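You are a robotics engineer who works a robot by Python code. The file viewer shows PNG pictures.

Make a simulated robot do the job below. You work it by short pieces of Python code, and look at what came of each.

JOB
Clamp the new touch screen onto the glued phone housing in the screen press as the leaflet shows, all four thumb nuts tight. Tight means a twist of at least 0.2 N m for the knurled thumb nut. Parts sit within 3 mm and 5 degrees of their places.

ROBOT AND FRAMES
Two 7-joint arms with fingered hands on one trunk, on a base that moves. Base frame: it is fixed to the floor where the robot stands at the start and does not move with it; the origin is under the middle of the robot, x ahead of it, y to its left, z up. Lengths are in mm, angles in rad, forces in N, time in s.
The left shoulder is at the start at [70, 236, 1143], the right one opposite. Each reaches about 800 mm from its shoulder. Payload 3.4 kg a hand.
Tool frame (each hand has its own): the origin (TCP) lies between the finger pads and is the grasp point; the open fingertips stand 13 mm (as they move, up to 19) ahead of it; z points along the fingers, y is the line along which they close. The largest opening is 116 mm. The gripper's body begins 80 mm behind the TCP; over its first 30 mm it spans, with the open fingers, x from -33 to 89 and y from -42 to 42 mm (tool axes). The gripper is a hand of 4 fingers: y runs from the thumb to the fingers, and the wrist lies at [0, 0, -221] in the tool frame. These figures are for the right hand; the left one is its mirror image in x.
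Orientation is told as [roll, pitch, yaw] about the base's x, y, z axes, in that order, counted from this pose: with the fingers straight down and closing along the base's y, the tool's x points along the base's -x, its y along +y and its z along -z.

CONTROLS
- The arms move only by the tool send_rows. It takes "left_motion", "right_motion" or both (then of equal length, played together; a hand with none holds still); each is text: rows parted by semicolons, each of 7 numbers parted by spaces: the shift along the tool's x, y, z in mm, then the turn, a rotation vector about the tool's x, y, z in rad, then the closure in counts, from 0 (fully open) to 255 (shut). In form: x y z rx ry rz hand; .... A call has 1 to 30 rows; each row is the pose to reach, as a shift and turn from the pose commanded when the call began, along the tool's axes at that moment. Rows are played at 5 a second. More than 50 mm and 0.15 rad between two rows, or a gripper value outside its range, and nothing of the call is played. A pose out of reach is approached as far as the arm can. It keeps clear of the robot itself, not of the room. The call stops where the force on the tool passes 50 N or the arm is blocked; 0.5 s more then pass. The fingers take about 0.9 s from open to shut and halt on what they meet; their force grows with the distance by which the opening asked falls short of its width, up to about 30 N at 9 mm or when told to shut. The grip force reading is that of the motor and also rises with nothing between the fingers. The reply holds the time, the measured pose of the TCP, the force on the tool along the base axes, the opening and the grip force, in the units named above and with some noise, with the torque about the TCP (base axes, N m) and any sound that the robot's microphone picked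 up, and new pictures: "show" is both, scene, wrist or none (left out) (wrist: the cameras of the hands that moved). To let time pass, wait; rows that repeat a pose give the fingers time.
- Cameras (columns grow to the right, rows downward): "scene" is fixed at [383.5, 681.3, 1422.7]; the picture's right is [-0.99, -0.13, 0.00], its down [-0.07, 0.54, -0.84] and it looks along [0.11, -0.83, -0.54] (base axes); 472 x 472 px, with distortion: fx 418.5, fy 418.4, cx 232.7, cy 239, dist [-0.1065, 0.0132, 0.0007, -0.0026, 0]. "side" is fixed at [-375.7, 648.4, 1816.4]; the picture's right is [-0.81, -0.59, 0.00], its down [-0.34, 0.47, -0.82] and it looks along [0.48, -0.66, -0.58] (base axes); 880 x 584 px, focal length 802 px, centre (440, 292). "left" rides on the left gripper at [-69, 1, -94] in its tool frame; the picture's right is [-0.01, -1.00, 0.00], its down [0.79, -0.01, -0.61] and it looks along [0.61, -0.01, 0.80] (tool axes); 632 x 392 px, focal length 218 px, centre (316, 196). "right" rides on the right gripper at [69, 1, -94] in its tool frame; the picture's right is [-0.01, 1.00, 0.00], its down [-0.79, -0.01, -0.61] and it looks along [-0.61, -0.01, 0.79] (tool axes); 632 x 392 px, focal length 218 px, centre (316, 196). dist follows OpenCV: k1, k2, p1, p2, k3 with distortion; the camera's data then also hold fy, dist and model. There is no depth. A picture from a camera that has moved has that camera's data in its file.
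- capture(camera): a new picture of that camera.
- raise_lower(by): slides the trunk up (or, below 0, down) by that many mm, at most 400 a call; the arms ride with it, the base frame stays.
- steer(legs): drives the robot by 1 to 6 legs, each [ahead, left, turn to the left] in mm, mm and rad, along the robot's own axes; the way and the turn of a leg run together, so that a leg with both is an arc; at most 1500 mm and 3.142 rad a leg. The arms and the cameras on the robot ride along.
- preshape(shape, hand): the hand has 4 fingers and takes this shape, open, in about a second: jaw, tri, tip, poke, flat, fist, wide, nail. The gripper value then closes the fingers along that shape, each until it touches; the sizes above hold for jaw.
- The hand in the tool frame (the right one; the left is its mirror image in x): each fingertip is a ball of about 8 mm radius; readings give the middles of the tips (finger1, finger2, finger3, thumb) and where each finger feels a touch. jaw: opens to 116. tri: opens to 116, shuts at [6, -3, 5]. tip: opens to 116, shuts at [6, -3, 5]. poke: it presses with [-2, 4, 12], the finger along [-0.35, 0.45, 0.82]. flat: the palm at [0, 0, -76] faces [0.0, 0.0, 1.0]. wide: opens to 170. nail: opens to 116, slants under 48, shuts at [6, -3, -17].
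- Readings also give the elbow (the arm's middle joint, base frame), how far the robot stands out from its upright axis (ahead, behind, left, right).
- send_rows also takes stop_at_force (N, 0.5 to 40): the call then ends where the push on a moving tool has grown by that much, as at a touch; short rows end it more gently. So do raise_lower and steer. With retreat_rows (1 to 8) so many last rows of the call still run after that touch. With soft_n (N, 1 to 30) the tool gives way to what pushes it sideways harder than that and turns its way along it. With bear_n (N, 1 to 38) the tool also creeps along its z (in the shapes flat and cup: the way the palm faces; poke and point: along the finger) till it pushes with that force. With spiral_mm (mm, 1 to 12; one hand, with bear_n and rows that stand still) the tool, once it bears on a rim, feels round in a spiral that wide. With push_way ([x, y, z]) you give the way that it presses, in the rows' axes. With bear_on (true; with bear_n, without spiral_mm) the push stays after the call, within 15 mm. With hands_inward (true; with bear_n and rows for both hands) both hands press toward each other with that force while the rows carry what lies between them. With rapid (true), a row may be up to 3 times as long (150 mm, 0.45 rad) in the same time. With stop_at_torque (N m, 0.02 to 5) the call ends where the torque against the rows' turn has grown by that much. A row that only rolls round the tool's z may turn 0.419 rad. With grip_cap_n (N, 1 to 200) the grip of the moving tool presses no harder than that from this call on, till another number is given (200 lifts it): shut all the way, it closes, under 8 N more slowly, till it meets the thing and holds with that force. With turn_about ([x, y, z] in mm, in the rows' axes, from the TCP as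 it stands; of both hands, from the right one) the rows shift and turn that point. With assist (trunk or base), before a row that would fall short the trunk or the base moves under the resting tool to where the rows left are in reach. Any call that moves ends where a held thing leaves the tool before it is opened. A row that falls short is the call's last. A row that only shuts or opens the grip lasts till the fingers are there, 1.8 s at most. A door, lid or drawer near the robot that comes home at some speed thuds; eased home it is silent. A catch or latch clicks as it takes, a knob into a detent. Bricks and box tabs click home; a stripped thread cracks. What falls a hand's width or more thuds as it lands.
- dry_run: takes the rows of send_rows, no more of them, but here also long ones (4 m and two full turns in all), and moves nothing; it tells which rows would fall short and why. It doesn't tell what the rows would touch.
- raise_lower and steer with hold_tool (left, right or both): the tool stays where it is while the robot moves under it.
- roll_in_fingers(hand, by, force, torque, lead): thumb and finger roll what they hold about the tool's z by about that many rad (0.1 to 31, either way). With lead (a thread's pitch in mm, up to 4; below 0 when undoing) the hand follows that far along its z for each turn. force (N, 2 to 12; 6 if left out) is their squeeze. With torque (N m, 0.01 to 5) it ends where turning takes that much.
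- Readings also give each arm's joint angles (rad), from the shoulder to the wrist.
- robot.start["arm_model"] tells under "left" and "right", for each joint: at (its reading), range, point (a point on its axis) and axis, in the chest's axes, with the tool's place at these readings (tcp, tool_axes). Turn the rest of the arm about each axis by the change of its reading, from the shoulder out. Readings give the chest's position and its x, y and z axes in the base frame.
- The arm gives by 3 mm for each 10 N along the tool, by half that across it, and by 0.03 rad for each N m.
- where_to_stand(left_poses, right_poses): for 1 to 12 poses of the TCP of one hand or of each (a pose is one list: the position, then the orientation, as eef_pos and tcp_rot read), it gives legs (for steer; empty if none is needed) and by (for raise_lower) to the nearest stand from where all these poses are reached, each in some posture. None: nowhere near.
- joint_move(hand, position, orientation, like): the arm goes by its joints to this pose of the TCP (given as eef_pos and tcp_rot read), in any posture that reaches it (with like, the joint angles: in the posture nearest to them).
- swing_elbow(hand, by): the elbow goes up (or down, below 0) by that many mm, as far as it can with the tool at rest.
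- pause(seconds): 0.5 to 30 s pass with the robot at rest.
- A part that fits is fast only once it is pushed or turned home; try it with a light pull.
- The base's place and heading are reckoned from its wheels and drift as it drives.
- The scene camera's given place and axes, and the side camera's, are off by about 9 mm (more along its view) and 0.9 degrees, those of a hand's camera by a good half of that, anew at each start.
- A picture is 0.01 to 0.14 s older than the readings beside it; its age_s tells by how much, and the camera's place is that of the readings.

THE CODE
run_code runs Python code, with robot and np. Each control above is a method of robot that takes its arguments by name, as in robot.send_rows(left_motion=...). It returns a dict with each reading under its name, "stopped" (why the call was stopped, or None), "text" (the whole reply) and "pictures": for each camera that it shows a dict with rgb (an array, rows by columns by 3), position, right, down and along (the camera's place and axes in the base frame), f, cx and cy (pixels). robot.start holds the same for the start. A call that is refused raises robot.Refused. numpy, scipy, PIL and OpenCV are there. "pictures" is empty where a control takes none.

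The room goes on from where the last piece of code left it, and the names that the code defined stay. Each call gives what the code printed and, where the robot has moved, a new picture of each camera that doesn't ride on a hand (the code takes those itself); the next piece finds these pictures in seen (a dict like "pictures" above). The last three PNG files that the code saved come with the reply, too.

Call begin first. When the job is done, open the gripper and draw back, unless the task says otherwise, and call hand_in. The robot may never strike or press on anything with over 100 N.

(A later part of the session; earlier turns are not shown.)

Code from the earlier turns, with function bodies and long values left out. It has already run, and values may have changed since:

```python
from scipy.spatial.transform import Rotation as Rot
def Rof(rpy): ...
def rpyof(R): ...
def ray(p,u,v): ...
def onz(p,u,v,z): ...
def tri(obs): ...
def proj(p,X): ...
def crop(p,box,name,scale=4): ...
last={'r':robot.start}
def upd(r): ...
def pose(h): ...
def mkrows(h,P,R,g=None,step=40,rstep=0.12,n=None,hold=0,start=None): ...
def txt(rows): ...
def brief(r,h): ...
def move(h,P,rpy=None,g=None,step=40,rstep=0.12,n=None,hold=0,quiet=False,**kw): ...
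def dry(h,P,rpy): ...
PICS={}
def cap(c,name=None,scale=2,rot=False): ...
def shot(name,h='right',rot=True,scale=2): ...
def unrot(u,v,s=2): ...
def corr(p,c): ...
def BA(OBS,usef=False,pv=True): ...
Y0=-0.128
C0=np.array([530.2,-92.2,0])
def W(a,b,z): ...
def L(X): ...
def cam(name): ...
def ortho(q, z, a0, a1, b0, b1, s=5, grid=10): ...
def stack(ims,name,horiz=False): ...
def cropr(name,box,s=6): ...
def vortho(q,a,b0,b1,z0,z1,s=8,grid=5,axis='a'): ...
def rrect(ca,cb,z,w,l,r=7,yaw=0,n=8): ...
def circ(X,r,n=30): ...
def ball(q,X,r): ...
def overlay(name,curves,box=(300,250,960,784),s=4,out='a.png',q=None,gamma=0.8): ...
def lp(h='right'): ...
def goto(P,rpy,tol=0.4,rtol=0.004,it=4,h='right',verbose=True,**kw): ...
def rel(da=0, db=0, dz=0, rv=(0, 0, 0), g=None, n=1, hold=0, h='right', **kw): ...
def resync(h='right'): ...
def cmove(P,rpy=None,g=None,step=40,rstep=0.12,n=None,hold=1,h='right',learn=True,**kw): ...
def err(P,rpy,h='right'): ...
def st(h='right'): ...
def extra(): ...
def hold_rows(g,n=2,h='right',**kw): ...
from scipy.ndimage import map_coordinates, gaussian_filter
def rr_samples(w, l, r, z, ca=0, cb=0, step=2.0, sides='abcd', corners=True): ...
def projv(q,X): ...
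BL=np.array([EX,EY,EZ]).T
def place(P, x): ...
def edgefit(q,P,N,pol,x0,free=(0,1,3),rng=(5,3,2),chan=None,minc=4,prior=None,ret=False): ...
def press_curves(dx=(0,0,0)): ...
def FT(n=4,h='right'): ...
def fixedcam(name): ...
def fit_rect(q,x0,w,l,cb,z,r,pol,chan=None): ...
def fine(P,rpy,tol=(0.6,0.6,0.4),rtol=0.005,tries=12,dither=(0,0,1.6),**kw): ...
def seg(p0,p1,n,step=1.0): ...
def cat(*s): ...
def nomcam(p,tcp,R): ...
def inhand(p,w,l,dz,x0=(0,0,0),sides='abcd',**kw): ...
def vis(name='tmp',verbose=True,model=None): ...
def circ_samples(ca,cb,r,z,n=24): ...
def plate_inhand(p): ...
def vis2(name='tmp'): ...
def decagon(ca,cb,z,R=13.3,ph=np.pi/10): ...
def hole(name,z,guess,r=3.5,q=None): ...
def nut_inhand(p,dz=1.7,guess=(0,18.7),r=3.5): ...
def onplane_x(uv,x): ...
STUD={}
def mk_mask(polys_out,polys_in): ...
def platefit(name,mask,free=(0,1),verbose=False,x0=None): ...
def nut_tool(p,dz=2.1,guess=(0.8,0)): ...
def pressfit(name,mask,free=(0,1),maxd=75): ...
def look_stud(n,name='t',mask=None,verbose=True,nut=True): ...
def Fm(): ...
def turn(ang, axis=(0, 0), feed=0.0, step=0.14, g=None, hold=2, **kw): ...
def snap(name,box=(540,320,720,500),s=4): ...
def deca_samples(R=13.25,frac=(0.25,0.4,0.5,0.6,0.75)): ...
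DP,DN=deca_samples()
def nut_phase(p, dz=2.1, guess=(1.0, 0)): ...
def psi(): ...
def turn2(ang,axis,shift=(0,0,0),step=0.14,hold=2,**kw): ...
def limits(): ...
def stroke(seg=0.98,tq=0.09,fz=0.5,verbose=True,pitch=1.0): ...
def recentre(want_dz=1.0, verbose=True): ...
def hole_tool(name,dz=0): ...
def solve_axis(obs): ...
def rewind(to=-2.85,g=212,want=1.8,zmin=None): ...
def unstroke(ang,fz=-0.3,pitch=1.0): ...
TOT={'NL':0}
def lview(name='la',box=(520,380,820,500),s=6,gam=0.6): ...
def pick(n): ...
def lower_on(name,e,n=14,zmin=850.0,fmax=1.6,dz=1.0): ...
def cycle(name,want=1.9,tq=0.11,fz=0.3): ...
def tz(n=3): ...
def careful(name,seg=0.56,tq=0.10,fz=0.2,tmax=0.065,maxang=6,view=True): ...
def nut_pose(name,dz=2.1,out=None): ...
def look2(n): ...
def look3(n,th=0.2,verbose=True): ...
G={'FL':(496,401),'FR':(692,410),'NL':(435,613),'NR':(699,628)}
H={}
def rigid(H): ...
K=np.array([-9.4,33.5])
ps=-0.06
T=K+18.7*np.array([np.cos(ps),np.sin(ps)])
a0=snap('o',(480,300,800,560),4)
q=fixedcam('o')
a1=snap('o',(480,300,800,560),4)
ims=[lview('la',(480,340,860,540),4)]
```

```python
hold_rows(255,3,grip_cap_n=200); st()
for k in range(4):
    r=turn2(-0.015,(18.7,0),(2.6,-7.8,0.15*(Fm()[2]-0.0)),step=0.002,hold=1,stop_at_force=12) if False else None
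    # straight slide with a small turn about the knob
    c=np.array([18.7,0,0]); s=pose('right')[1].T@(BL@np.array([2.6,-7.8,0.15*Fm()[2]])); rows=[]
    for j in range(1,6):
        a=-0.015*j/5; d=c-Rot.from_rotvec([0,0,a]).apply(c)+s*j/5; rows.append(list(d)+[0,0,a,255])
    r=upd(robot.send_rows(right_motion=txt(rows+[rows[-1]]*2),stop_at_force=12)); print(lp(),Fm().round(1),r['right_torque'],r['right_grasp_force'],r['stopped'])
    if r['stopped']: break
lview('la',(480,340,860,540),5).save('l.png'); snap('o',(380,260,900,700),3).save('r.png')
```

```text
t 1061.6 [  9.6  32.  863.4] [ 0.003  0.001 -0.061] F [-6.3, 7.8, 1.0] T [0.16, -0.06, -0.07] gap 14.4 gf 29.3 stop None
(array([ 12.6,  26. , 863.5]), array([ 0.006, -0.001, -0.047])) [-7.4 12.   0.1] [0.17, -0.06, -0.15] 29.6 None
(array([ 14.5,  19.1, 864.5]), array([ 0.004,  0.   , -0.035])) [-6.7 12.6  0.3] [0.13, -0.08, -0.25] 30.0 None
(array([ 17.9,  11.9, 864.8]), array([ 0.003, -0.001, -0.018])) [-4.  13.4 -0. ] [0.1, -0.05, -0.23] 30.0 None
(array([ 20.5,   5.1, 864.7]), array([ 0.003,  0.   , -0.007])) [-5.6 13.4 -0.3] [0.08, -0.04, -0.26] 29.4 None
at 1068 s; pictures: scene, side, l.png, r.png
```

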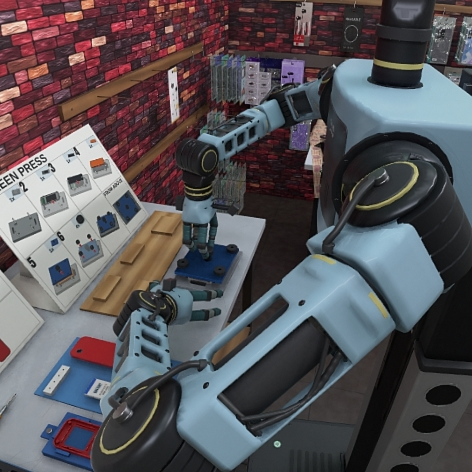

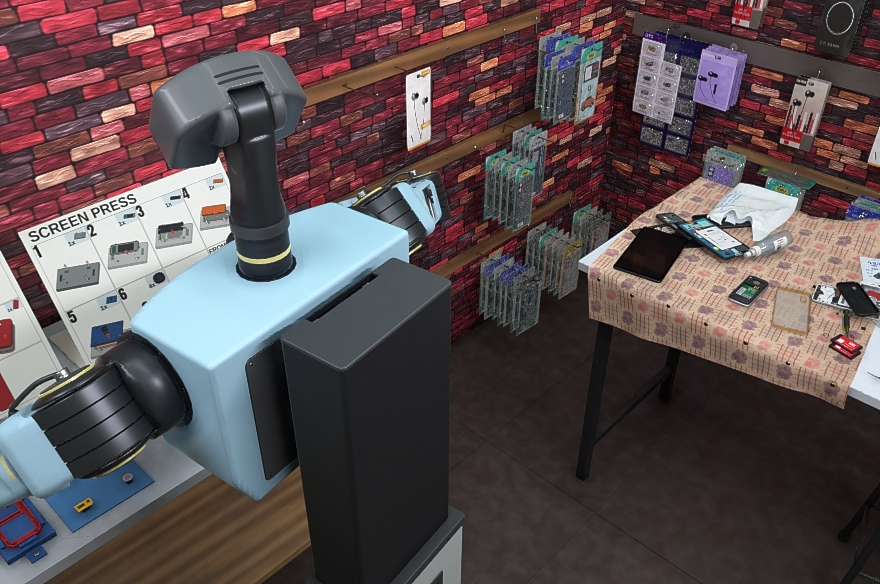

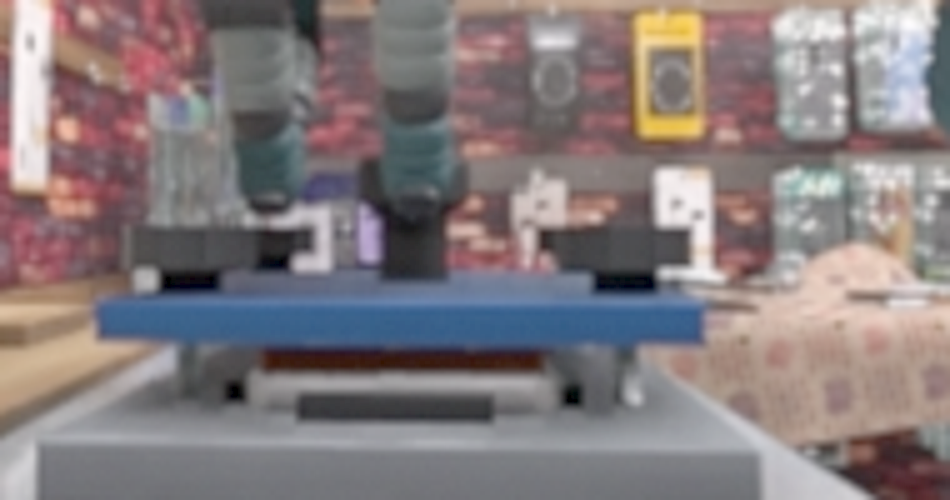

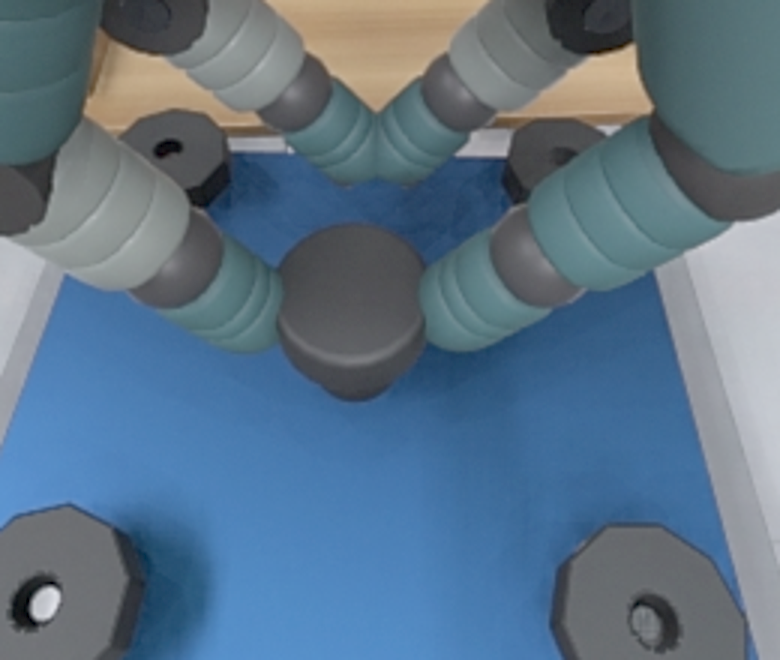

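```python
r=rel(0.5,-5.5,0,rv=(0,0,0.008),n=4,hold=2,stop_at_force=12); print(lp(),Fm().round(1),r['stopped'])
for k in range(3):
    F=Fm(); rel(0.2*F[0],0.2*F[1],0.15*F[2],hold=2); print(lp(),Fm().round(1),last['r']['right_torque'])
hold_rows(160,4); print(last['r'].get('right_touch'),Fm().round(1))
rel(0,0,25,n=2); resync(); cmove(W(0,0,913),[0,0,Y0],g=0,step=25,hold=3); st()
def survey(name):
    p=shot(name); q=fixedcam(name); H={}
    for k in STUD:
        g=STUD[k]+PC; H[k],s=hole(name,847.2,g); print(k,H[k].round(1),s)
    return H
PC=np.array([1.5,0.5]); H=survey('p31'); print(rigid(H))
```

```text
(array([ 22.5,  -0.3, 863.8]), array([0.001, 0.   , 0.003])) [-4.2 15.5  0.2] None
(array([ 22.4,   0.2, 863.8]), array([-0.001,  0.   ,  0.005])) [-2.9 11.7  0.1] [0.0, 0.0, -0.23]
(array([ 22.2,   0.4, 864.8]), array([-0.006, -0.002,  0.004])) [-2.2  8.3  0.2] [0.0, 0.02, -0.24]
(array([ 22.3,   0.9, 864.6]), array([-0.009, -0.003,  0.005])) [-1.   5.8  0.4] [-0.12, 0.03, -0.22]
None [0.2 0.6 0.4]
t 1079.0 [  1.1   0.6 912.2] [ 0.002 -0.001  0.004] F [0.7, 0.2, -0.4] T [0.01, -0.01, 0.02] gap 115.8 gf 0.1 stop None
FR [ 46.6 -43. ] (32, 32, 0.27)
NR [-43.3 -44.3] (12, 32, 0.14)
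FL [49.4 46.8] (27, 32, 0.22)
NL [-41.7  42.8] (11, 32, 0.49)
(array([2.73283826, 0.56684316]), np.float64(0.00251053517551362))
at 1080 s; pictures: scene, side, p31.png
```

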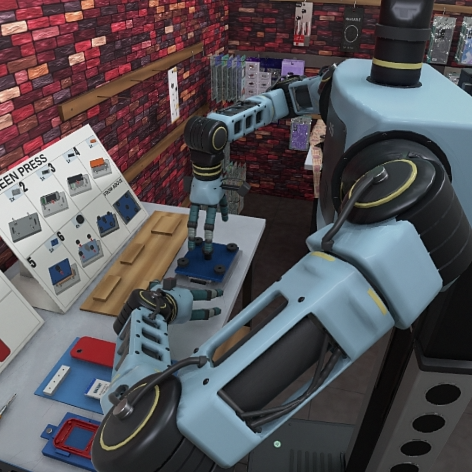

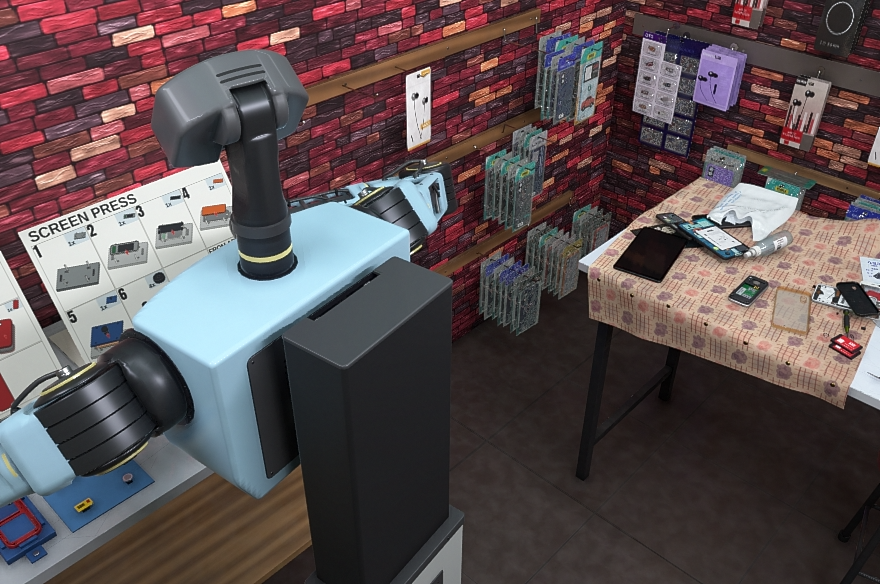

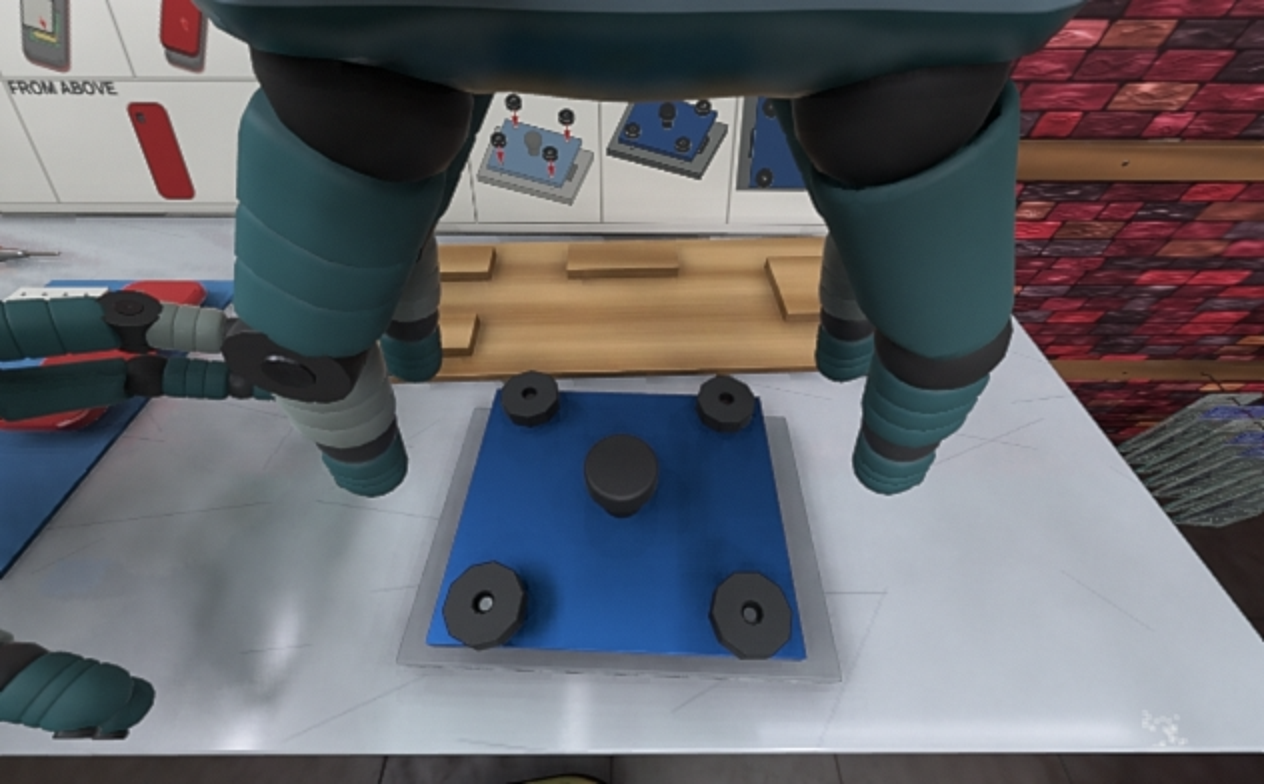

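```python
NUT={'FR':np.array([46.6,-43.0]),'FL':np.array([48.6,46.4]),'NL':np.array([-39.5,48.0]),'NR':np.array([-41.5,-41.0])}
ZN=847.2; PX=np.array([18.9,0.0]); GO=183
def nutfit(pic,guess,z=ZN,show=False):
    q=fixedcam(pic); cl=L(q['position']); u=cl[:2]-guess; u/=np.linalg.norm(u); best=None
    for ph in np.arange(0,np.pi/5,0.105):
        Nw=Rot.from_rotvec([0,0,ph]).apply(DN); m=Nw[:,:2]@u<0.2
        try: x,r=edgefit(q,DP[m],DN[m],1,[guess[0],guess[1],z,ph,0,0],free=(0,1,3),rng=(7,4,2),chan=[0,0,1.],minc=5,ret=True)
        except Exception as ex: continue
        sc=np.mean(np.minimum(np.nan_to_num(np.abs(r),nan=1),1))
        if best is None or sc<best[0]: best=(sc,x)
    sc,x=best; im=None
    if show: im=overlay(pic,[place(np.r_[DP,DP[:1]],x)],box=(520,370,740,570),s=4,q=q,out=None,gamma=0.6)
    return x,sc,im
def tcp_for(n,ps):
    ex=-np.array([np.cos(ps),np.sin(ps)]); ey=np.array([-np.sin(ps),np.cos(ps)]); return n-PX[0]*ex-PX[1]*ey
def see(name,show=True):
    snap('o'); p=PICS['o']; here=L(p['tcp']+p['R']@np.array([PX[0],PX[1],0]))
    x,sc,im=nutfit('o',NUT[name],show=show); e=x[:2]-here[:2]
    print(' see',name,'nut',x[:2].round(1),'phase %.2f sc %.2f'%(x[3]%(np.pi/5),sc),'err',e.round(2),'z %.1f'%here[2],'F',Fm().round(1),last['r'].get('right_touch'))
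    return e,x,sc,im
def hover(name,ps):
    if lp()[0][2]<880: rel(0,0,886-lp()[0][2],n=3)
    T=tcp_for(NUT[name],ps); d=ps-psi()
    if abs(d)>2.0: turn2(-(d-np.sign(d)*1.0),(0,0),step=0.147,hold=0)
    resync(); cmove(W(T[0],T[1],886),[0,0,Y0+ps],g=GO,step=25,hold=1)
    cmove(W(T[0],T[1],866),[0,0,Y0+ps],step=10,hold=2,stop_at_force=4); st(); print(last['r']['right_joint angles'])
hover('NR',-0.65); e,x,sc,im=see('NR'); im.save('r.png')
```

```text
t 1083.0 [-25.8 -52.7 866.6] [ 0.001  0.    -0.654] F [0.6, 0.2, 0.5] T [-0.02, -0.02, 0.01] gap 31.9 gf 0.1 stop None
[0.644, 1.389, -1.164, 2.356, 1.093, -1.326, 0.202]
 see NR nut [-39.2 -42. ] phase 0.60 sc 0.61 err [ 1.59 -0.8 ] z 866.6 F [-0.4 -0.  -0.1] None
at 1083 s; pictures: scene, side, r.png
```

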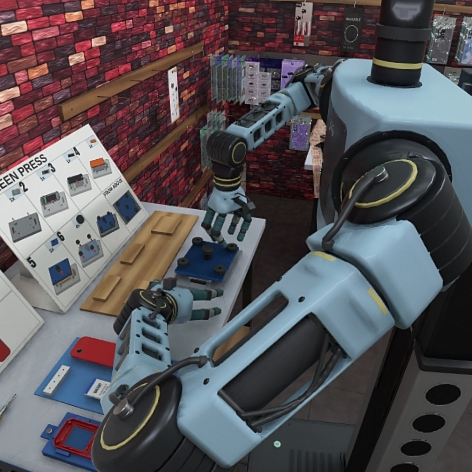

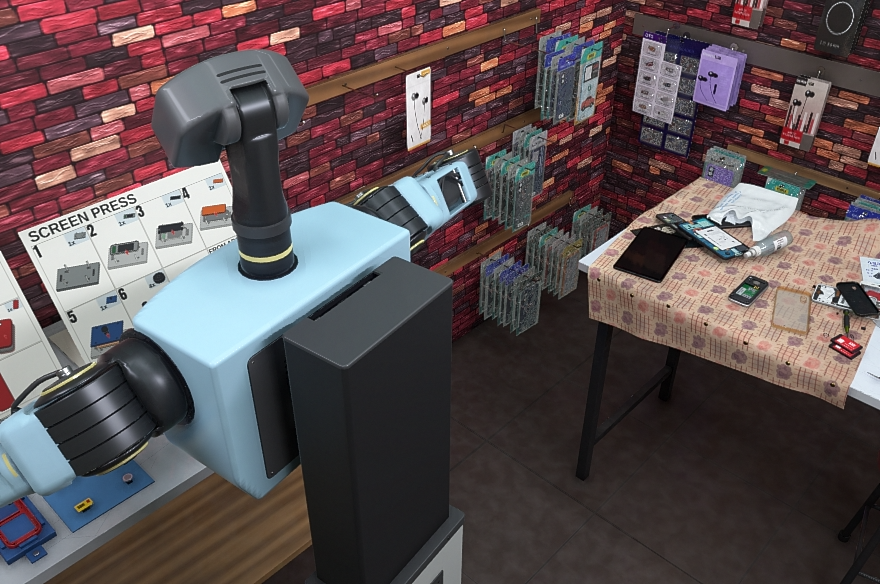

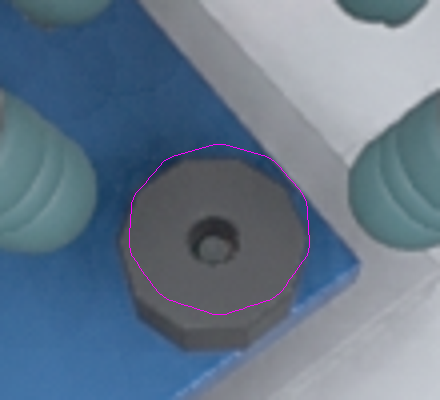

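```python
def nutfit(pic,guess,z=ZN,show=False,R=4.0):
    q=fixedcam(pic); cl=L(q['position']); u=cl[:2]-guess; u/=np.linalg.norm(u)
    img=gaussian_filter(q['rgb'].astype(float),(0.5,0.5,0)); img=255*(img/255)**0.7
    Ph,Nh=circ_samples(0,0,3.6,0,20)
    def score(cands,ph):
        Rz=Rot.from_rotvec([0,0,ph]); P=Rz.apply(DP); N=Rz.apply(DN); near=N[:,:2]@u>0.2; P=P.copy(); P[near,2]-=8
        P=np.r_[P,Ph]; N=np.r_[N,Nh]
        out=[]
        for s in (-0.45,0.45):
            X=(P+s*N)[None]+np.c_[cands,np.full(len(cands),z)][:,None]
            uv=projv(q,C0+X.reshape(-1,3)@BL.T)
            out.append(np.array([map_coordinates(img[...,k],[uv[:,1]-.5,uv[:,0]-.5],order=1,mode='nearest') for k in range(3)]))
        d=np.linalg.norm(out[0]-out[1],axis=0).reshape(len(cands),-1)
        return np.sqrt(np.minimum(d,45)).mean(1)
    def search(c,rad,stp,phs):
        g=np.arange(-rad,rad+1e-6,stp); cands=np.array([(c[0]+i,c[1]+j) for i in g for j in g]); best=(-1,)
        for ph in phs:
            s=score(cands,ph); k=s.argmax()
            if s[k]>best[0]: best=(s[k],cands[k],ph,np.median(s))
        return best
    b=search(guess,R,0.5,np.arange(0,np.pi/5,0.105)); med=b[3]
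    b=search(b[1],0.5,0.125,b[2]+np.arange(-0.12,0.121,0.03))
    x=np.array([b[1][0],b[1][1],z,b[2],0,0]); im=None
    if show: im=overlay(pic,[place(np.r_[DP,DP[:1]],x),place(Ph,x)],box=(520,370,740,570),s=4,q=q,out=None,gamma=0.6)
    return x,b[0]/med,im
import time; t0=time.time(); x,sc,im=nutfit('o',NUT['NR'],show=True); print(x,sc,time.time()-t0); im.save('r.png')
for k in NUT:
    x,sc,_=nutfit('p31',NUT[k]); print(k,x[:2].round(1),round(x[3]%(np.pi/5),2),round(sc,2)); NUT[k]=x[:2]
print(rigid(NUT))
```

```text
[-40.625 -39.75  847.2     0.285   0.      0.   ] 2.0445995962311003 0.15555667877197266
FR [ 46.6 -43. ] 0.24 1.76
FL [49.7 46.8] 0.2 1.85
NL [-38.1  50.5] 0.52 2.19
NR [-41.9 -39.6] 0.34 2.06
(array([4.08125, 3.6625 ]), np.float64(-0.03920153473510184))
at 1083 s; pictures: r.png
```

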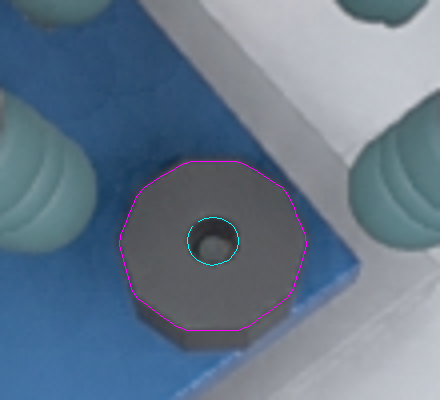

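```python
WIN={'NR':(-0.6,-3.15),'NL':(2.55,0.6),'FR':(0.95,-2.55),'FL':(2.4,-1.0)}
PHASE={'NR':0.285}
def start_psi(name,phase):
    hi=WIN[name][0]; return hi-((hi-phase)%(np.pi/5))
def orbit(ang,shift=(0,0,0),**kw): return turn2(ang,PX,shift,**kw)
def grab(name,zt=849.4):
    e,x,sc,_=see(name,False); assert sc>1.4 and np.linalg.norm(e)<5
    ps=start_psi(name,x[3]); orbit(psi()-ps,(e[0],e[1],0),hold=1)
    e,x,sc,_=see(name,False); assert sc>1.4 and np.linalg.norm(e)<3
    r=rel(e[0],e[1],853.0-lp()[0][2],n=3,hold=2,stop_at_force=3); assert not r['stopped'],r['stopped']
    e,x,sc,_=see(name,False); assert sc>1.3 and np.linalg.norm(e)<3
    r=rel(0.8*e[0],0.8*e[1],zt-lp()[0][2],n=2,hold=3)
    e,x,sc,im=see(name)
    for k in range(3):
        dz=0.7 if Fm()[2]>1.2 else (-0.6 if lp()[0][2]>zt+0.7 and not last['r'].get('right_touch') else 0)
        if np.linalg.norm(e)<0.7 and dz==0: break
        rel(0.8*e[0],0.8*e[1],dz,hold=3); e,x,sc,im=see(name)
    assert np.linalg.norm(e)<2
    NUT[name]=0.5*NUT[name]+0.5*x[:2]
    hold_rows(255,6,grip_cap_n=200); r=last['r']
    print(' grip',r['right_grasp_force'],r['right_fingertips'],r.get('right_touch'),Fm().round(1),r['right_torque'])
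    return im
im=grab('NR'); e,x,sc,im2=see('NR'); stack([im,im2],'r.png',True); lview('la',(480,340,860,540),5).save('l.png')
```

```text
see NR nut [-40.6 -39.8] phase 0.29 sc 2.04 err [0.16 1.47] z 866.6 F [-0.4 -0.  -0.1] None
 see NR nut [-41.9 -39.5] phase 0.32 sc 2.12 err [-0.15 -0.18] z 866.5 F [-0.8  0.8 -0.2] None
 see NR nut [-41.9 -39.1] phase 0.34 sc 2.23 err [-1.11  0.09] z 851.4 F [ 0.5 -0.4 -0.1] None
 see NR nut [-41.6 -40.5] phase 0.34 sc 2.26 err [ 0.98 -1.45] z 850.6 F [0.  0.2 0.1] None
 see NR nut [-42.2 -38.9] phase 0.32 sc 2.19 err [-0.65  0.95] z 847.8 F [ 0.3 -0.3 -0.1] None
 see NR nut [-42.1 -38.9] phase 0.32 sc 2.20 err [-0.3   0.78] z 848.2 F [ 0.1 -0.1  0.1] None
 see NR nut [-40.5 -39.5] phase 0.32 sc 2.22 err [ 0.92 -1.41] z 851.0 F [0.1 0.4 0.2] None
 grip 29.8 [[19.3, 16.1, 3.7], [-18.8, 2.8, 4.2], [-19.1, -7.0, 4.1], [17.8, -17.8, 3.7]] [[18.9, 13.0, 3.6], None, None, [18.4, -13.2, 2.9]] [0.3 0.3 0.2] [-0.05, -0.04, -0.06]
 see NR nut [-41.1 -40.2] phase 0.36 sc 2.06 err [ 0.3 -1. ] z 849.2 F [0.3 0.3 0.2] [[18.9, 13.0, 3.6], None, None, [18.4, -13.2, 2.9]]
at 1092 s; pictures: scene, side, r.png, l.png
```

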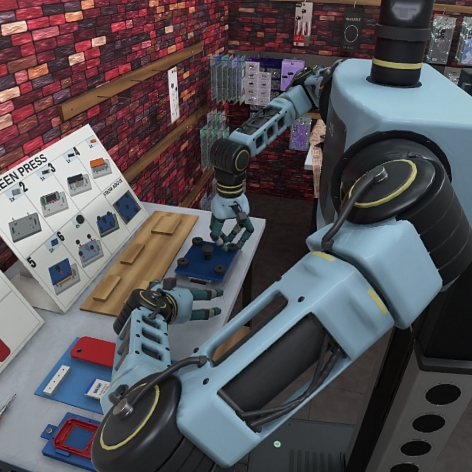

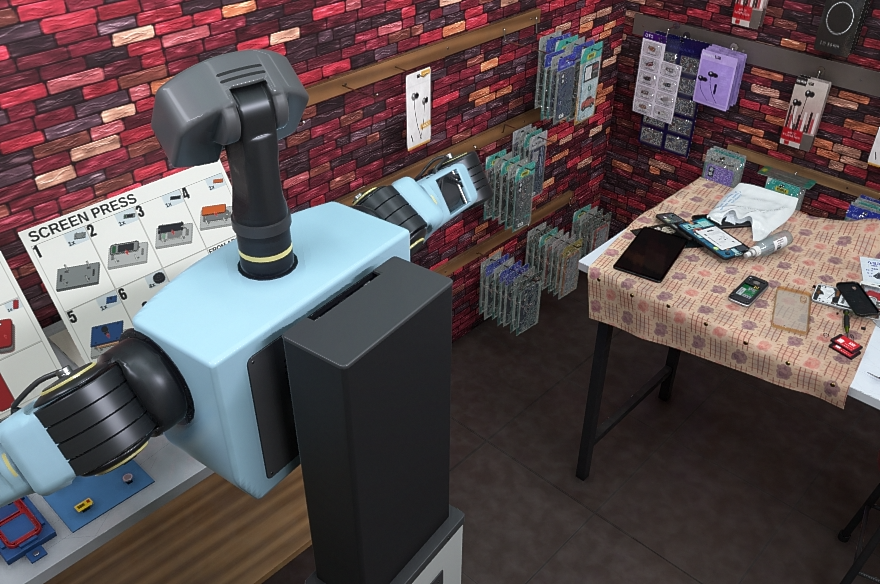

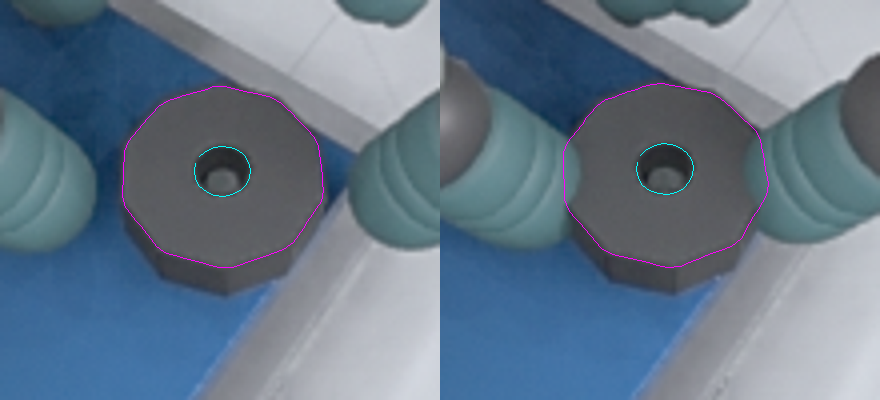

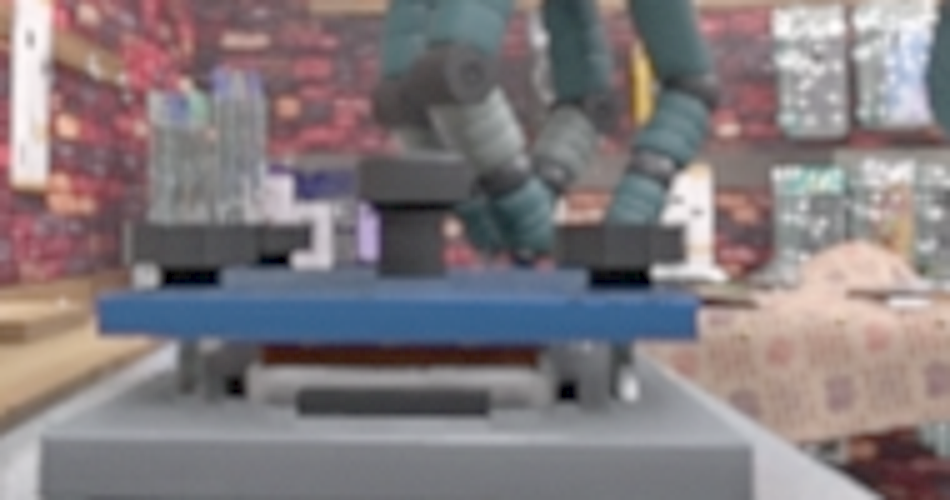

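```python
def tnut(n=3):
    Ts=[];Fs=[]
    for i in range(n):
        r=upd(robot.pause(seconds=0.5)); F=np.array(r['right_mean force']); rr=Rof(r['right_tcp_rot'])@np.array([PX[0],PX[1]-0.3,4.0])/1000
        Ts.append(r['right_torque'][2]-np.cross(rr,F)[2])
    return float(np.mean(Ts))
LOG=[]
def tighten(name,target,big=0.32,small=0.13,maxang=9):
    tot=0; T=0
    while tot<maxang:
        room=min(psi()-WIN[name][1],2.88-last['r']['right_joint angles'][6])
        if room<0.08: print(' end of window'); return False,T
        a=min(big if T<target-0.05 else small,room); F=Fm(); p0=psi()
        r=orbit(a,(0.12*F[0],0.12*F[1],0.15*(F[2]-0.8)-a/2/np.pi),step=0.065,hold=1,stop_at_torque=0.3); d=p0-psi(); tot+=d; TOT[name]=TOT.get(name,0)+d
        T=tnut(2)
        if T>target-0.03: T=(2*T+5*tnut(5))/7
        snap('o'); x,sc,_=nutfit('o',NUT[name],R=3); LOG.append((name,TOT[name],T))
        print('  %s tot %.2f psi %.2f T %.3f'%(name,TOT[name],psi(),T),'F',Fm().round(1),'z %.1f'%lp()[0][2],'nut',x[:2].round(1),'rel.phase %.2f'%((x[3]-psi()+np.pi/10)%(np.pi/5)-np.pi/10),'gf',r['right_grasp_force'],r['stopped'],[l for l in r['text'].split('\n') if 'sound' in l or 'short' in l])
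        if r['stopped']: return None,T
        if np.hypot(*Fm()[:2])>9 or abs(Fm()[2])>10: print('side force'); return None,T
        if T>=target: return True,T
    return False,T
TOT['NR']=22.77
print(tighten('NR',0.15)); lview('la',(480,340,860,540),5).save('l.png'); see('NR')[3].save('r.png')
```

```text
NR tot 23.09 psi -1.29 T 0.054 F [4.3 0.9 0.4] z 850.0 nut [-41.8 -41.2] rel.phase 0.24 gf 30.2 None []
  NR tot 23.41 psi -1.61 T 0.052 F [ 3.2  1.  -0.1] z 849.5 nut [-41.6 -39.3] rel.phase 0.13 gf 30.0 None []
  NR tot 23.72 psi -1.93 T 0.015 F [ 2.8  1.6 -0.1] z 849.8 nut [-41.9 -39.7] rel.phase 0.21 gf 30.3 None []
  NR tot 24.04 psi -2.25 T 0.074 F [3.8 1.3 0.3] z 851.0 nut [-42.7 -39.7] rel.phase 0.23 gf 30.2 None []
  NR tot 24.36 psi -2.57 T 0.125 F [ 3.2 -1.9 -0.2] z 849.6 nut [-41.1 -41.1] rel.phase 0.27 gf 30.2 None []
  NR tot 24.49 psi -2.70 T 0.117 F [ 1.2 -3.8  0.1] z 849.3 nut [-41.3 -40.9] rel.phase 0.22 gf 30.0 None []
  NR tot 24.62 psi -2.83 T 0.125 F [ 2.4 -2.4  0.1] z 850.3 nut [-41.9 -40.8] rel.phase 0.19 gf 30.2 None []
  NR tot 24.74 psi -2.96 T 0.147 F [ 1.3 -2.7 -0. ] z 849.4 nut [-41.8 -40.1] rel.phase 0.20 gf 30.1 None []
  NR tot 24.88 psi -3.09 T 0.160 F [-2.4 -1.8  1. ] z 848.7 nut [-40.3 -40.2] rel.phase 0.20 gf 30.4 None []
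(True, 0.1598065552707866)
 see NR nut [-40.3 -40.3] phase 0.29 sc 1.82 err [-1.49  0.73] z 848.8 F [-2.4 -1.8  1. ] [[18.8, 12.2, 4.4], None, None, [18.3, -12.8, 2.9]]
at 1126 s; pictures: scene, side, l.png, r.png
```

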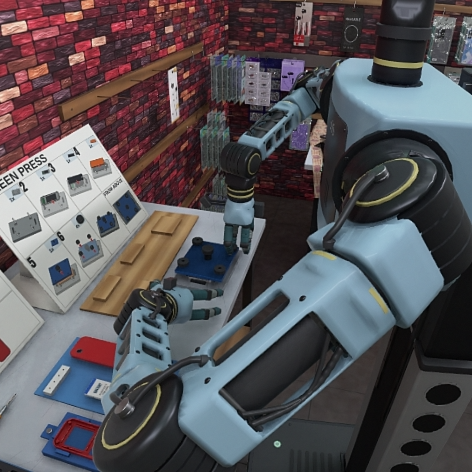

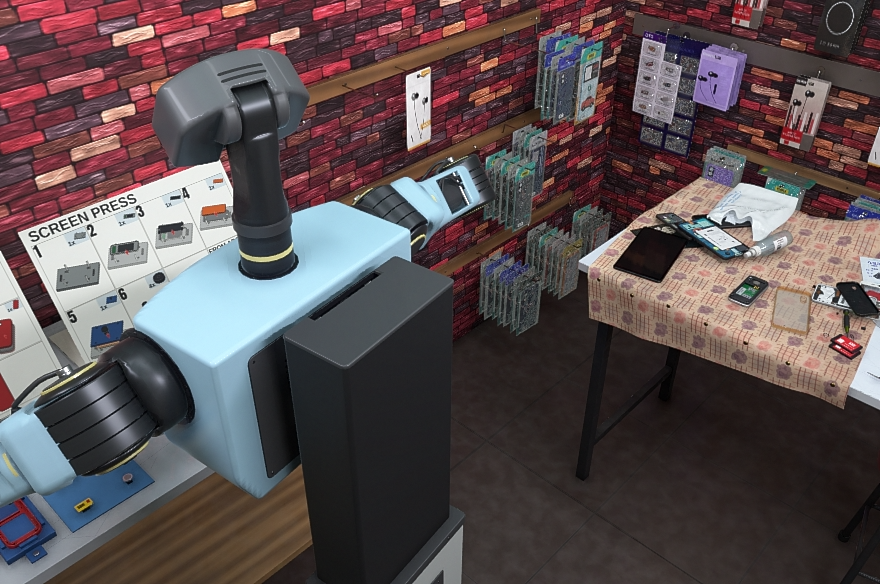

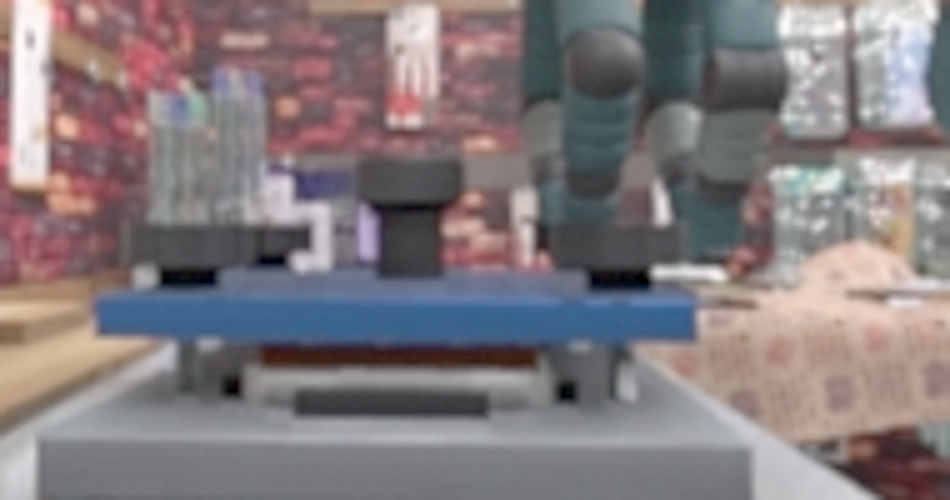

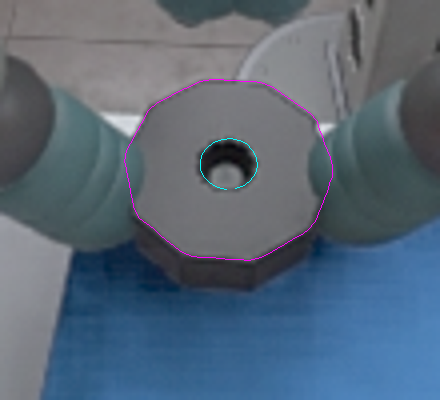

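```python
def release():
    F=Fm(); orbit(-0.02,(0.15*F[0],0.15*F[1],0.1*F[2]),hold=0)
    hold_rows(GO,5); r=last['r']; tips=np.array(r['right_fingertips'])
    print(' open',r['right_finger_gap'],r.get('right_touch'),Fm().round(1))
    assert np.abs(tips[:,1]).min()>21 and np.hypot(*Fm()[:2])<3
    r=rel(0,0,16,n=3,hold=0,stop_at_force=6); assert not r['stopped']
    rel(0,0,886-lp()[0][2],n=2)
def do(name,target):
    hover(name,WIN[name][0]-0.3); im=grab(name); res=tighten(name,target); print(res); return res
release()
do('FL',0.19); lview('la',(480,340,860,540),5).save('l.png'); see('FL')[3].save('r.png')
```

```text
open 34.1 None [-0.1 -0.5  0.1]
t 1142.0 [ 38.6  64.1 866.4] [-0.006  0.002  2.098] F [-1.1, -0.1, -0.4] T [0.03, 0.0, -0.02] gap 34.1 gf 0.1 stop None
[0.911, 0.866, -1.295, 2.051, 1.086, -1.543, -2.41]
 see FL nut [49.7 46.4] phase 0.07 sc 1.87 err [ 1.58 -1.32] z 866.4 F [ 0.2 -0.   0.5] None
 see FL nut [51.2 46. ] phase 0.10 sc 1.93 err [-0.47 -0.29] z 865.3 F [ 0.6 -0.4 -0.1] None
 see FL nut [49.  46.6] phase 0.06 sc 1.76 err [-0.25 -0.06] z 854.6 F [0.  0.  0.1] None
 see FL nut [50.6 46.6] phase 0.07 sc 1.81 err [-0.06  0.16] z 848.7 F [-0.2  0.2  1.2] [[19.1, 26.0, 14.2], [-15.4, 26.6, 13.5], None, None]
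 grip 30.7 [[19.4, 18.1, 3.9], [-18.5, 2.4, 3.8], [-19.2, -5.9, 4.2], [19.1, -17.9, 1.6]] [[18.4, 13.2, 4.6], None, None, [17.9, -12.8, 3.3]] [-0.2 -0.1  1.5] [0.02, 0.06, -0.09]
  FL tot 23.95 psi 1.65 T 0.088 F [-1.  -0.  -0.1] z 848.5 nut [49.9 47.7] rel.phase 0.22 gf 30.2 None []
  FL tot 24.27 psi 1.33 T 0.097 F [-0.5  2.8  0.1] z 848.3 nut [50.2 46.3] rel.phase 0.14 gf 30.1 None []
  FL tot 24.59 psi 1.00 T 0.124 F [-0.7  1.7 -0.2] z 848.7 nut [50.  47.2] rel.phase -0.30 gf 29.9 None []
  FL tot 24.91 psi 0.69 T 0.129 F [-1.1  0.7 -0.2] z 849.0 nut [51. 47.] rel.phase 0.18 gf 29.7 None []
  FL tot 25.24 psi 0.36 T 0.150 F [0.3 2.6 0.1] z 848.1 nut [50.2 45.3] rel.phase 0.24 gf 29.8 None []
  FL tot 25.37 psi 0.23 T 0.134 F [-2.6  2.4 -0. ] z 848.7 nut [50.8 47. ] rel.phase 0.22 gf 29.8 None []
  FL tot 25.69 psi -0.09 T 0.140 F [-1.2  2.   0.3] z 847.6 nut [49.3 47.7] rel.phase 0.21 gf 29.7 None []
  FL tot 25.82 psi -0.22 T 0.049 F [ 0.1  1.3 -0.2] z 848.3 nut [49.7 47.8] rel.phase 0.17 gf 29.7 None []
  FL tot 26.14 psi -0.54 T 0.058 F [ 0.3  1.2 -0.2] z 847.9 nut [50.3 46.1] rel.phase 0.19 gf 30.5 None []
  FL tot 26.46 psi -0.86 T 0.035 F [ 0.6 -0.2 -0.3] z 848.9 nut [49.5 47. ] rel.phase 0.17 gf 30.4 None []
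  FL tot 26.60 psi -1.00 T 0.058 F [ 1.7 -2.   0.9] z 848.0 nut [50.9 47.2] rel.phase 0.19 gf 30.0 None []
 end of window
(False, 0.05823632055544411)
 see FL nut [50.9 47.1] phase 0.45 sc 2.08 err [ 0.09 -0.67] z 848.0 F [ 1.7 -2.   0.9] [[18.9, 12.1, 3.3], None, None, [18.2, -13.2, 3.1]]
at 1180 s; pictures: scene, side, l.png, r.png
```

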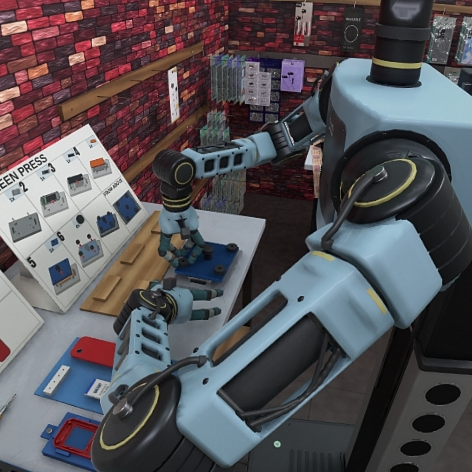

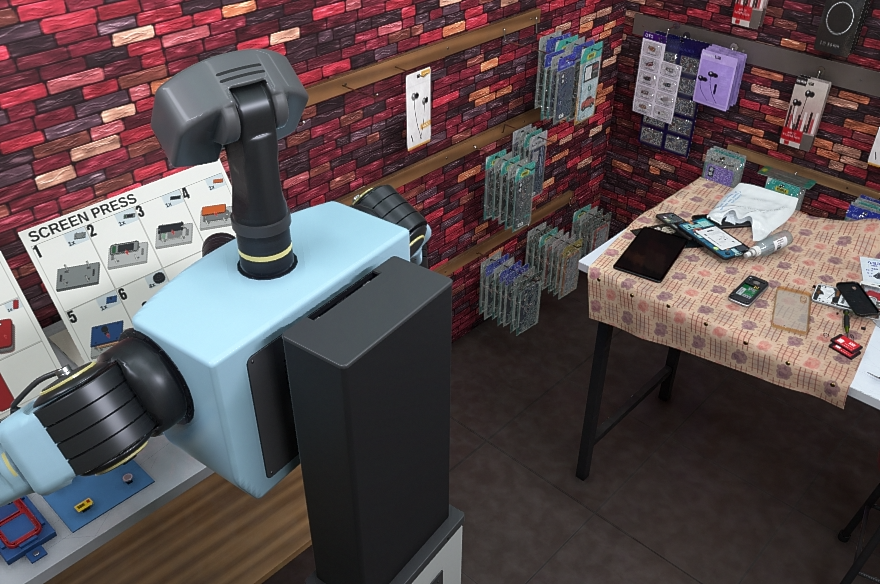

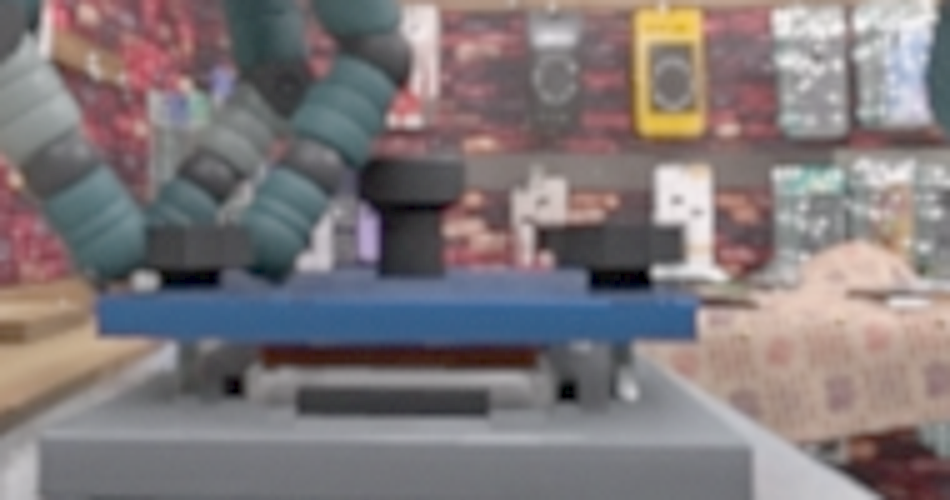

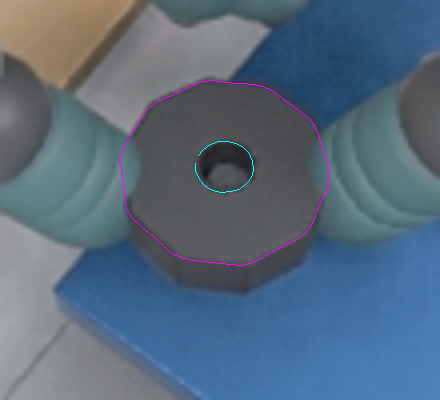

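```python
print(last['r']['text'])
print('T now',tnut(6))
lview('lz',(560,440,780,540),10).save('l.png')
```

```text
time_s: 1180.2
left_eef_pos: [550.4, 70.4, 851.4]
left_tcp_rot: [0.003, 1.001, 1.488]
left_force: [-1.0, -0.1, 0.3]
left_mean force: [0.02, 0.53, 0.03]
left_torque: [0.01, 0.05, 0.0]
left_finger_gap: 115.7
left_grasp_force: 0.1
left_shape: jaw
left_fingertips: [[-18.7, 66.4, 5.4], [18.5, 65.7, 4.9], [18.3, -65.7, 4.9], [-19.2, -66.0, 5.0]]
left_joint angles: [0.941, 0.661, -1.655, 1.756, -1.227, 0.447, 0.428]
left_elbow: [449.0, 511.2, 1089.0]
right_eef_pos: [594.8, -68.4, 848.0]
right_tcp_rot: [-0.001, 0.0, -1.128]
right_force: [1.2, -2.7, 1.8]
right_mean force: [1.48, -2.2, 0.86]
right_torque: [0.01, 0.01, 0.07]
right_finger_gap: 15.8
right_grasp_force: 30.7
right_shape: jaw
right_fingertips: [[18.8, 16.9, 3.2], [-18.5, 2.4, 3.8], [-19.2, -5.9, 4.2], [18.0, -18.0, 2.8]]
right_touch: [[18.9, 12.1, 3.3], -, -, [18.2, -13.2, 3.1]]
right_joint angles: [0.51, 0.789, -0.846, 1.965, 0.892, -1.677, 0.426]
right_elbow: [381.2, -285.6, 1057.0]
trunk travel left (down, up): [-734.0, 206.0]
robot x, y, heading: [190.6, 132.9, 0.0]
stands out: [458.0, 263.0, 445.0, 491.0]
chest position: [193.3, 129.0, 1227.4]
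chest axes: [[1.0, -0.0001, -0.0025], [0.0001, 1.0, 0.0007], [0.0025, -0.0007, 1.0]]
T now 0.05893361902311403
at 1183 s; pictures: scene, side, l.png
```

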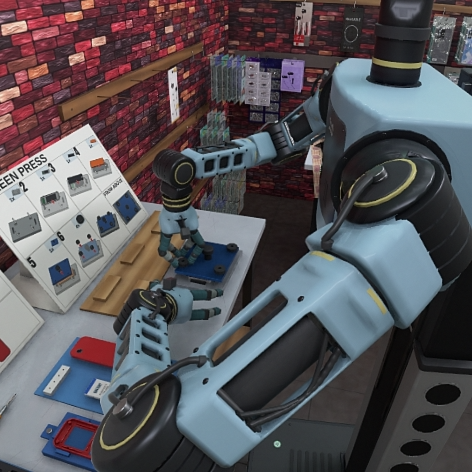

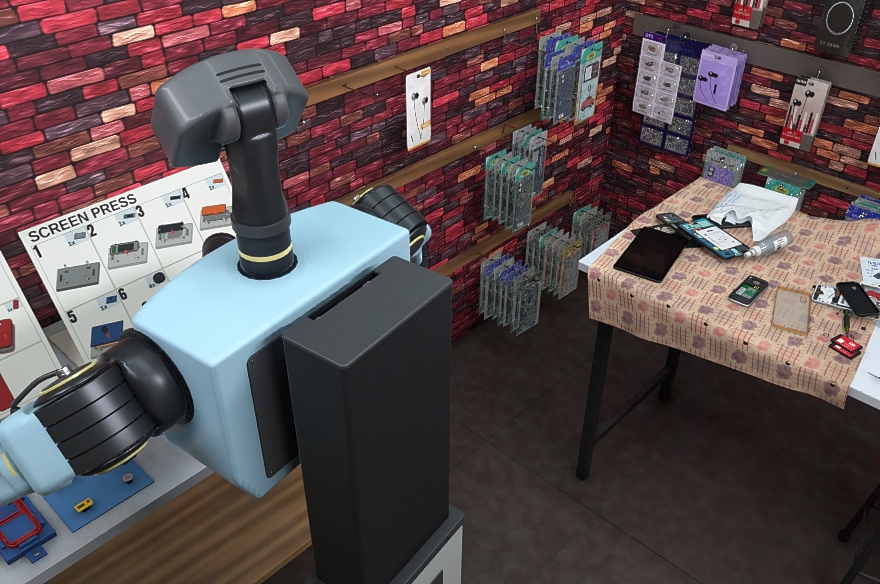

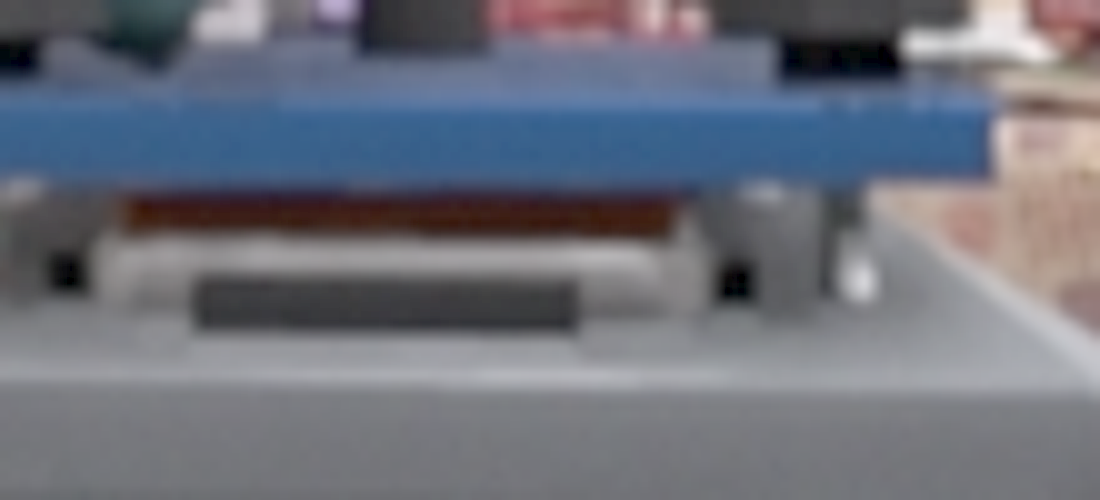

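```python
import re
KNOWN=re.compile(r"(left_|right_|time_s|trunk travel|robot x|stands out|chest |right joints allow|left joints allow|picture|$)")
EVENTS=[]
def note_text(r,who):
    for l in r.get('text','').split('\n'):
        if not KNOWN.match(l):
            EVENTS.append((r.get('time_s'),who,l)); print('   !!',r.get('time_s'),who,l[:200])
def upd(r):
    if 'right_eef_pos' in r: last['r']=r
    note_text(r,'move'); return r
r=robot.capture(camera='left'); print(repr(r['text'][:400]),r.keys())
PICS['ref_a']=r['pictures']['left']
release()
hover('FR',WIN['FR'][0]-0.3); im=grab('FR'); TOT['FR']=22.6
print(tighten('FR',0.15,maxang=2.2)); lview('ref_b',(480,340,860,540),5).save('l.png'); see('FR')[3].save('r.png')
```

```text
'taken' dict_keys(['stopped', 'text', 'taken', 'pictures'])
 open 31.8 [None, None, None, [18.4, -27.0, 13.8]] [1.2 0.4 2.8]
t 1193.0 [ 62.6 -31.8 866.3] [-0.001  0.002  0.648] F [-0.1, -0.3, 0.0] T [0.0, 0.0, 0.0] gap 32.9 gf 0.1 stop None
[0.614, 1.072, -0.939, 2.028, 1.094, -1.529, -1.265]
 see FR nut [ 46.7 -44.1] phase 0.32 sc 2.27 err [-0.77 -0.94] z 866.3 F [ 0.5 -0.2 -0.4] None
 see FR nut [ 46.4 -43.2] phase 0.30 sc 2.10 err [-0.25 -0.21] z 865.6 F [0.3 0.3 0.4] None
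 see FR nut [ 45.6 -42.5] phase 0.32 sc 2.12 err [1.78 0.1 ] z 852.8 F [ 0.2  0.3 -0.2] None
 see FR nut [ 47.4 -44.9] phase 0.32 sc 2.12 err [-0.09 -0.02] z 849.6 F [-0.3  0.1 -0. ] None
 grip 29.8 [[19.4, 17.4, 4.0], [-19.6, 4.1, 3.0], [-18.7, -5.8, 3.9], [18.7, -17.0, 4.1]] [[19.0, 12.9, 4.6], None, None, [18.3, -11.6, 4.1]] [ 0.2 -0.2  0.1] [0.1, 0.02, 0.01]
  FR tot 22.91 psi 0.63 T 0.001 F [-0.2 -2.5 -0. ] z 847.7 nut [ 46.  -43.2] rel.phase 0.14 gf 30.0 None []
  FR tot 23.23 psi 0.31 T 0.010 F [-0.2 -0.3 -0.2] z 850.2 nut [ 45.6 -42.6] rel.phase 0.09 gf 29.9 None []
  FR tot 23.55 psi -0.01 T 0.018 F [ 0.6 -1.9 -0.2] z 849.0 nut [ 45.5 -42.8] rel.phase 0.08 gf 29.7 None []
  FR tot 23.87 psi -0.33 T 0.029 F [ 0.8 -0.8  0.1] z 848.9 nut [ 46.2 -42.3] rel.phase 0.10 gf 30.2 None []
  FR tot 24.19 psi -0.65 T 0.044 F [ 0.3 -0.3  0.4] z 849.3 nut [ 47.  -43.2] rel.phase 0.08 gf 29.9 None []
  FR tot 24.51 psi -0.97 T 0.031 F [ 1.5  2.6 -0.3] z 849.7 nut [ 46.6 -44.4] rel.phase 0.06 gf 30.0 None []
  FR tot 24.83 psi -1.29 T 0.019 F [1.4 2.6 0. ] z 848.8 nut [ 46.5 -44.1] rel.phase 0.11 gf 29.4 None []
(False, 0.01864014570531724)
 see FR nut [ 46.5 -44.1] phase 0.07 sc 1.88 err [0.04 0.08] z 848.7 F [1.4 2.6 0. ] [[18.9, 11.7, 4.0], None, None, [18.0, -12.8, 4.3]]
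at 1216 s; pictures: scene, side, l.png, r.png
```

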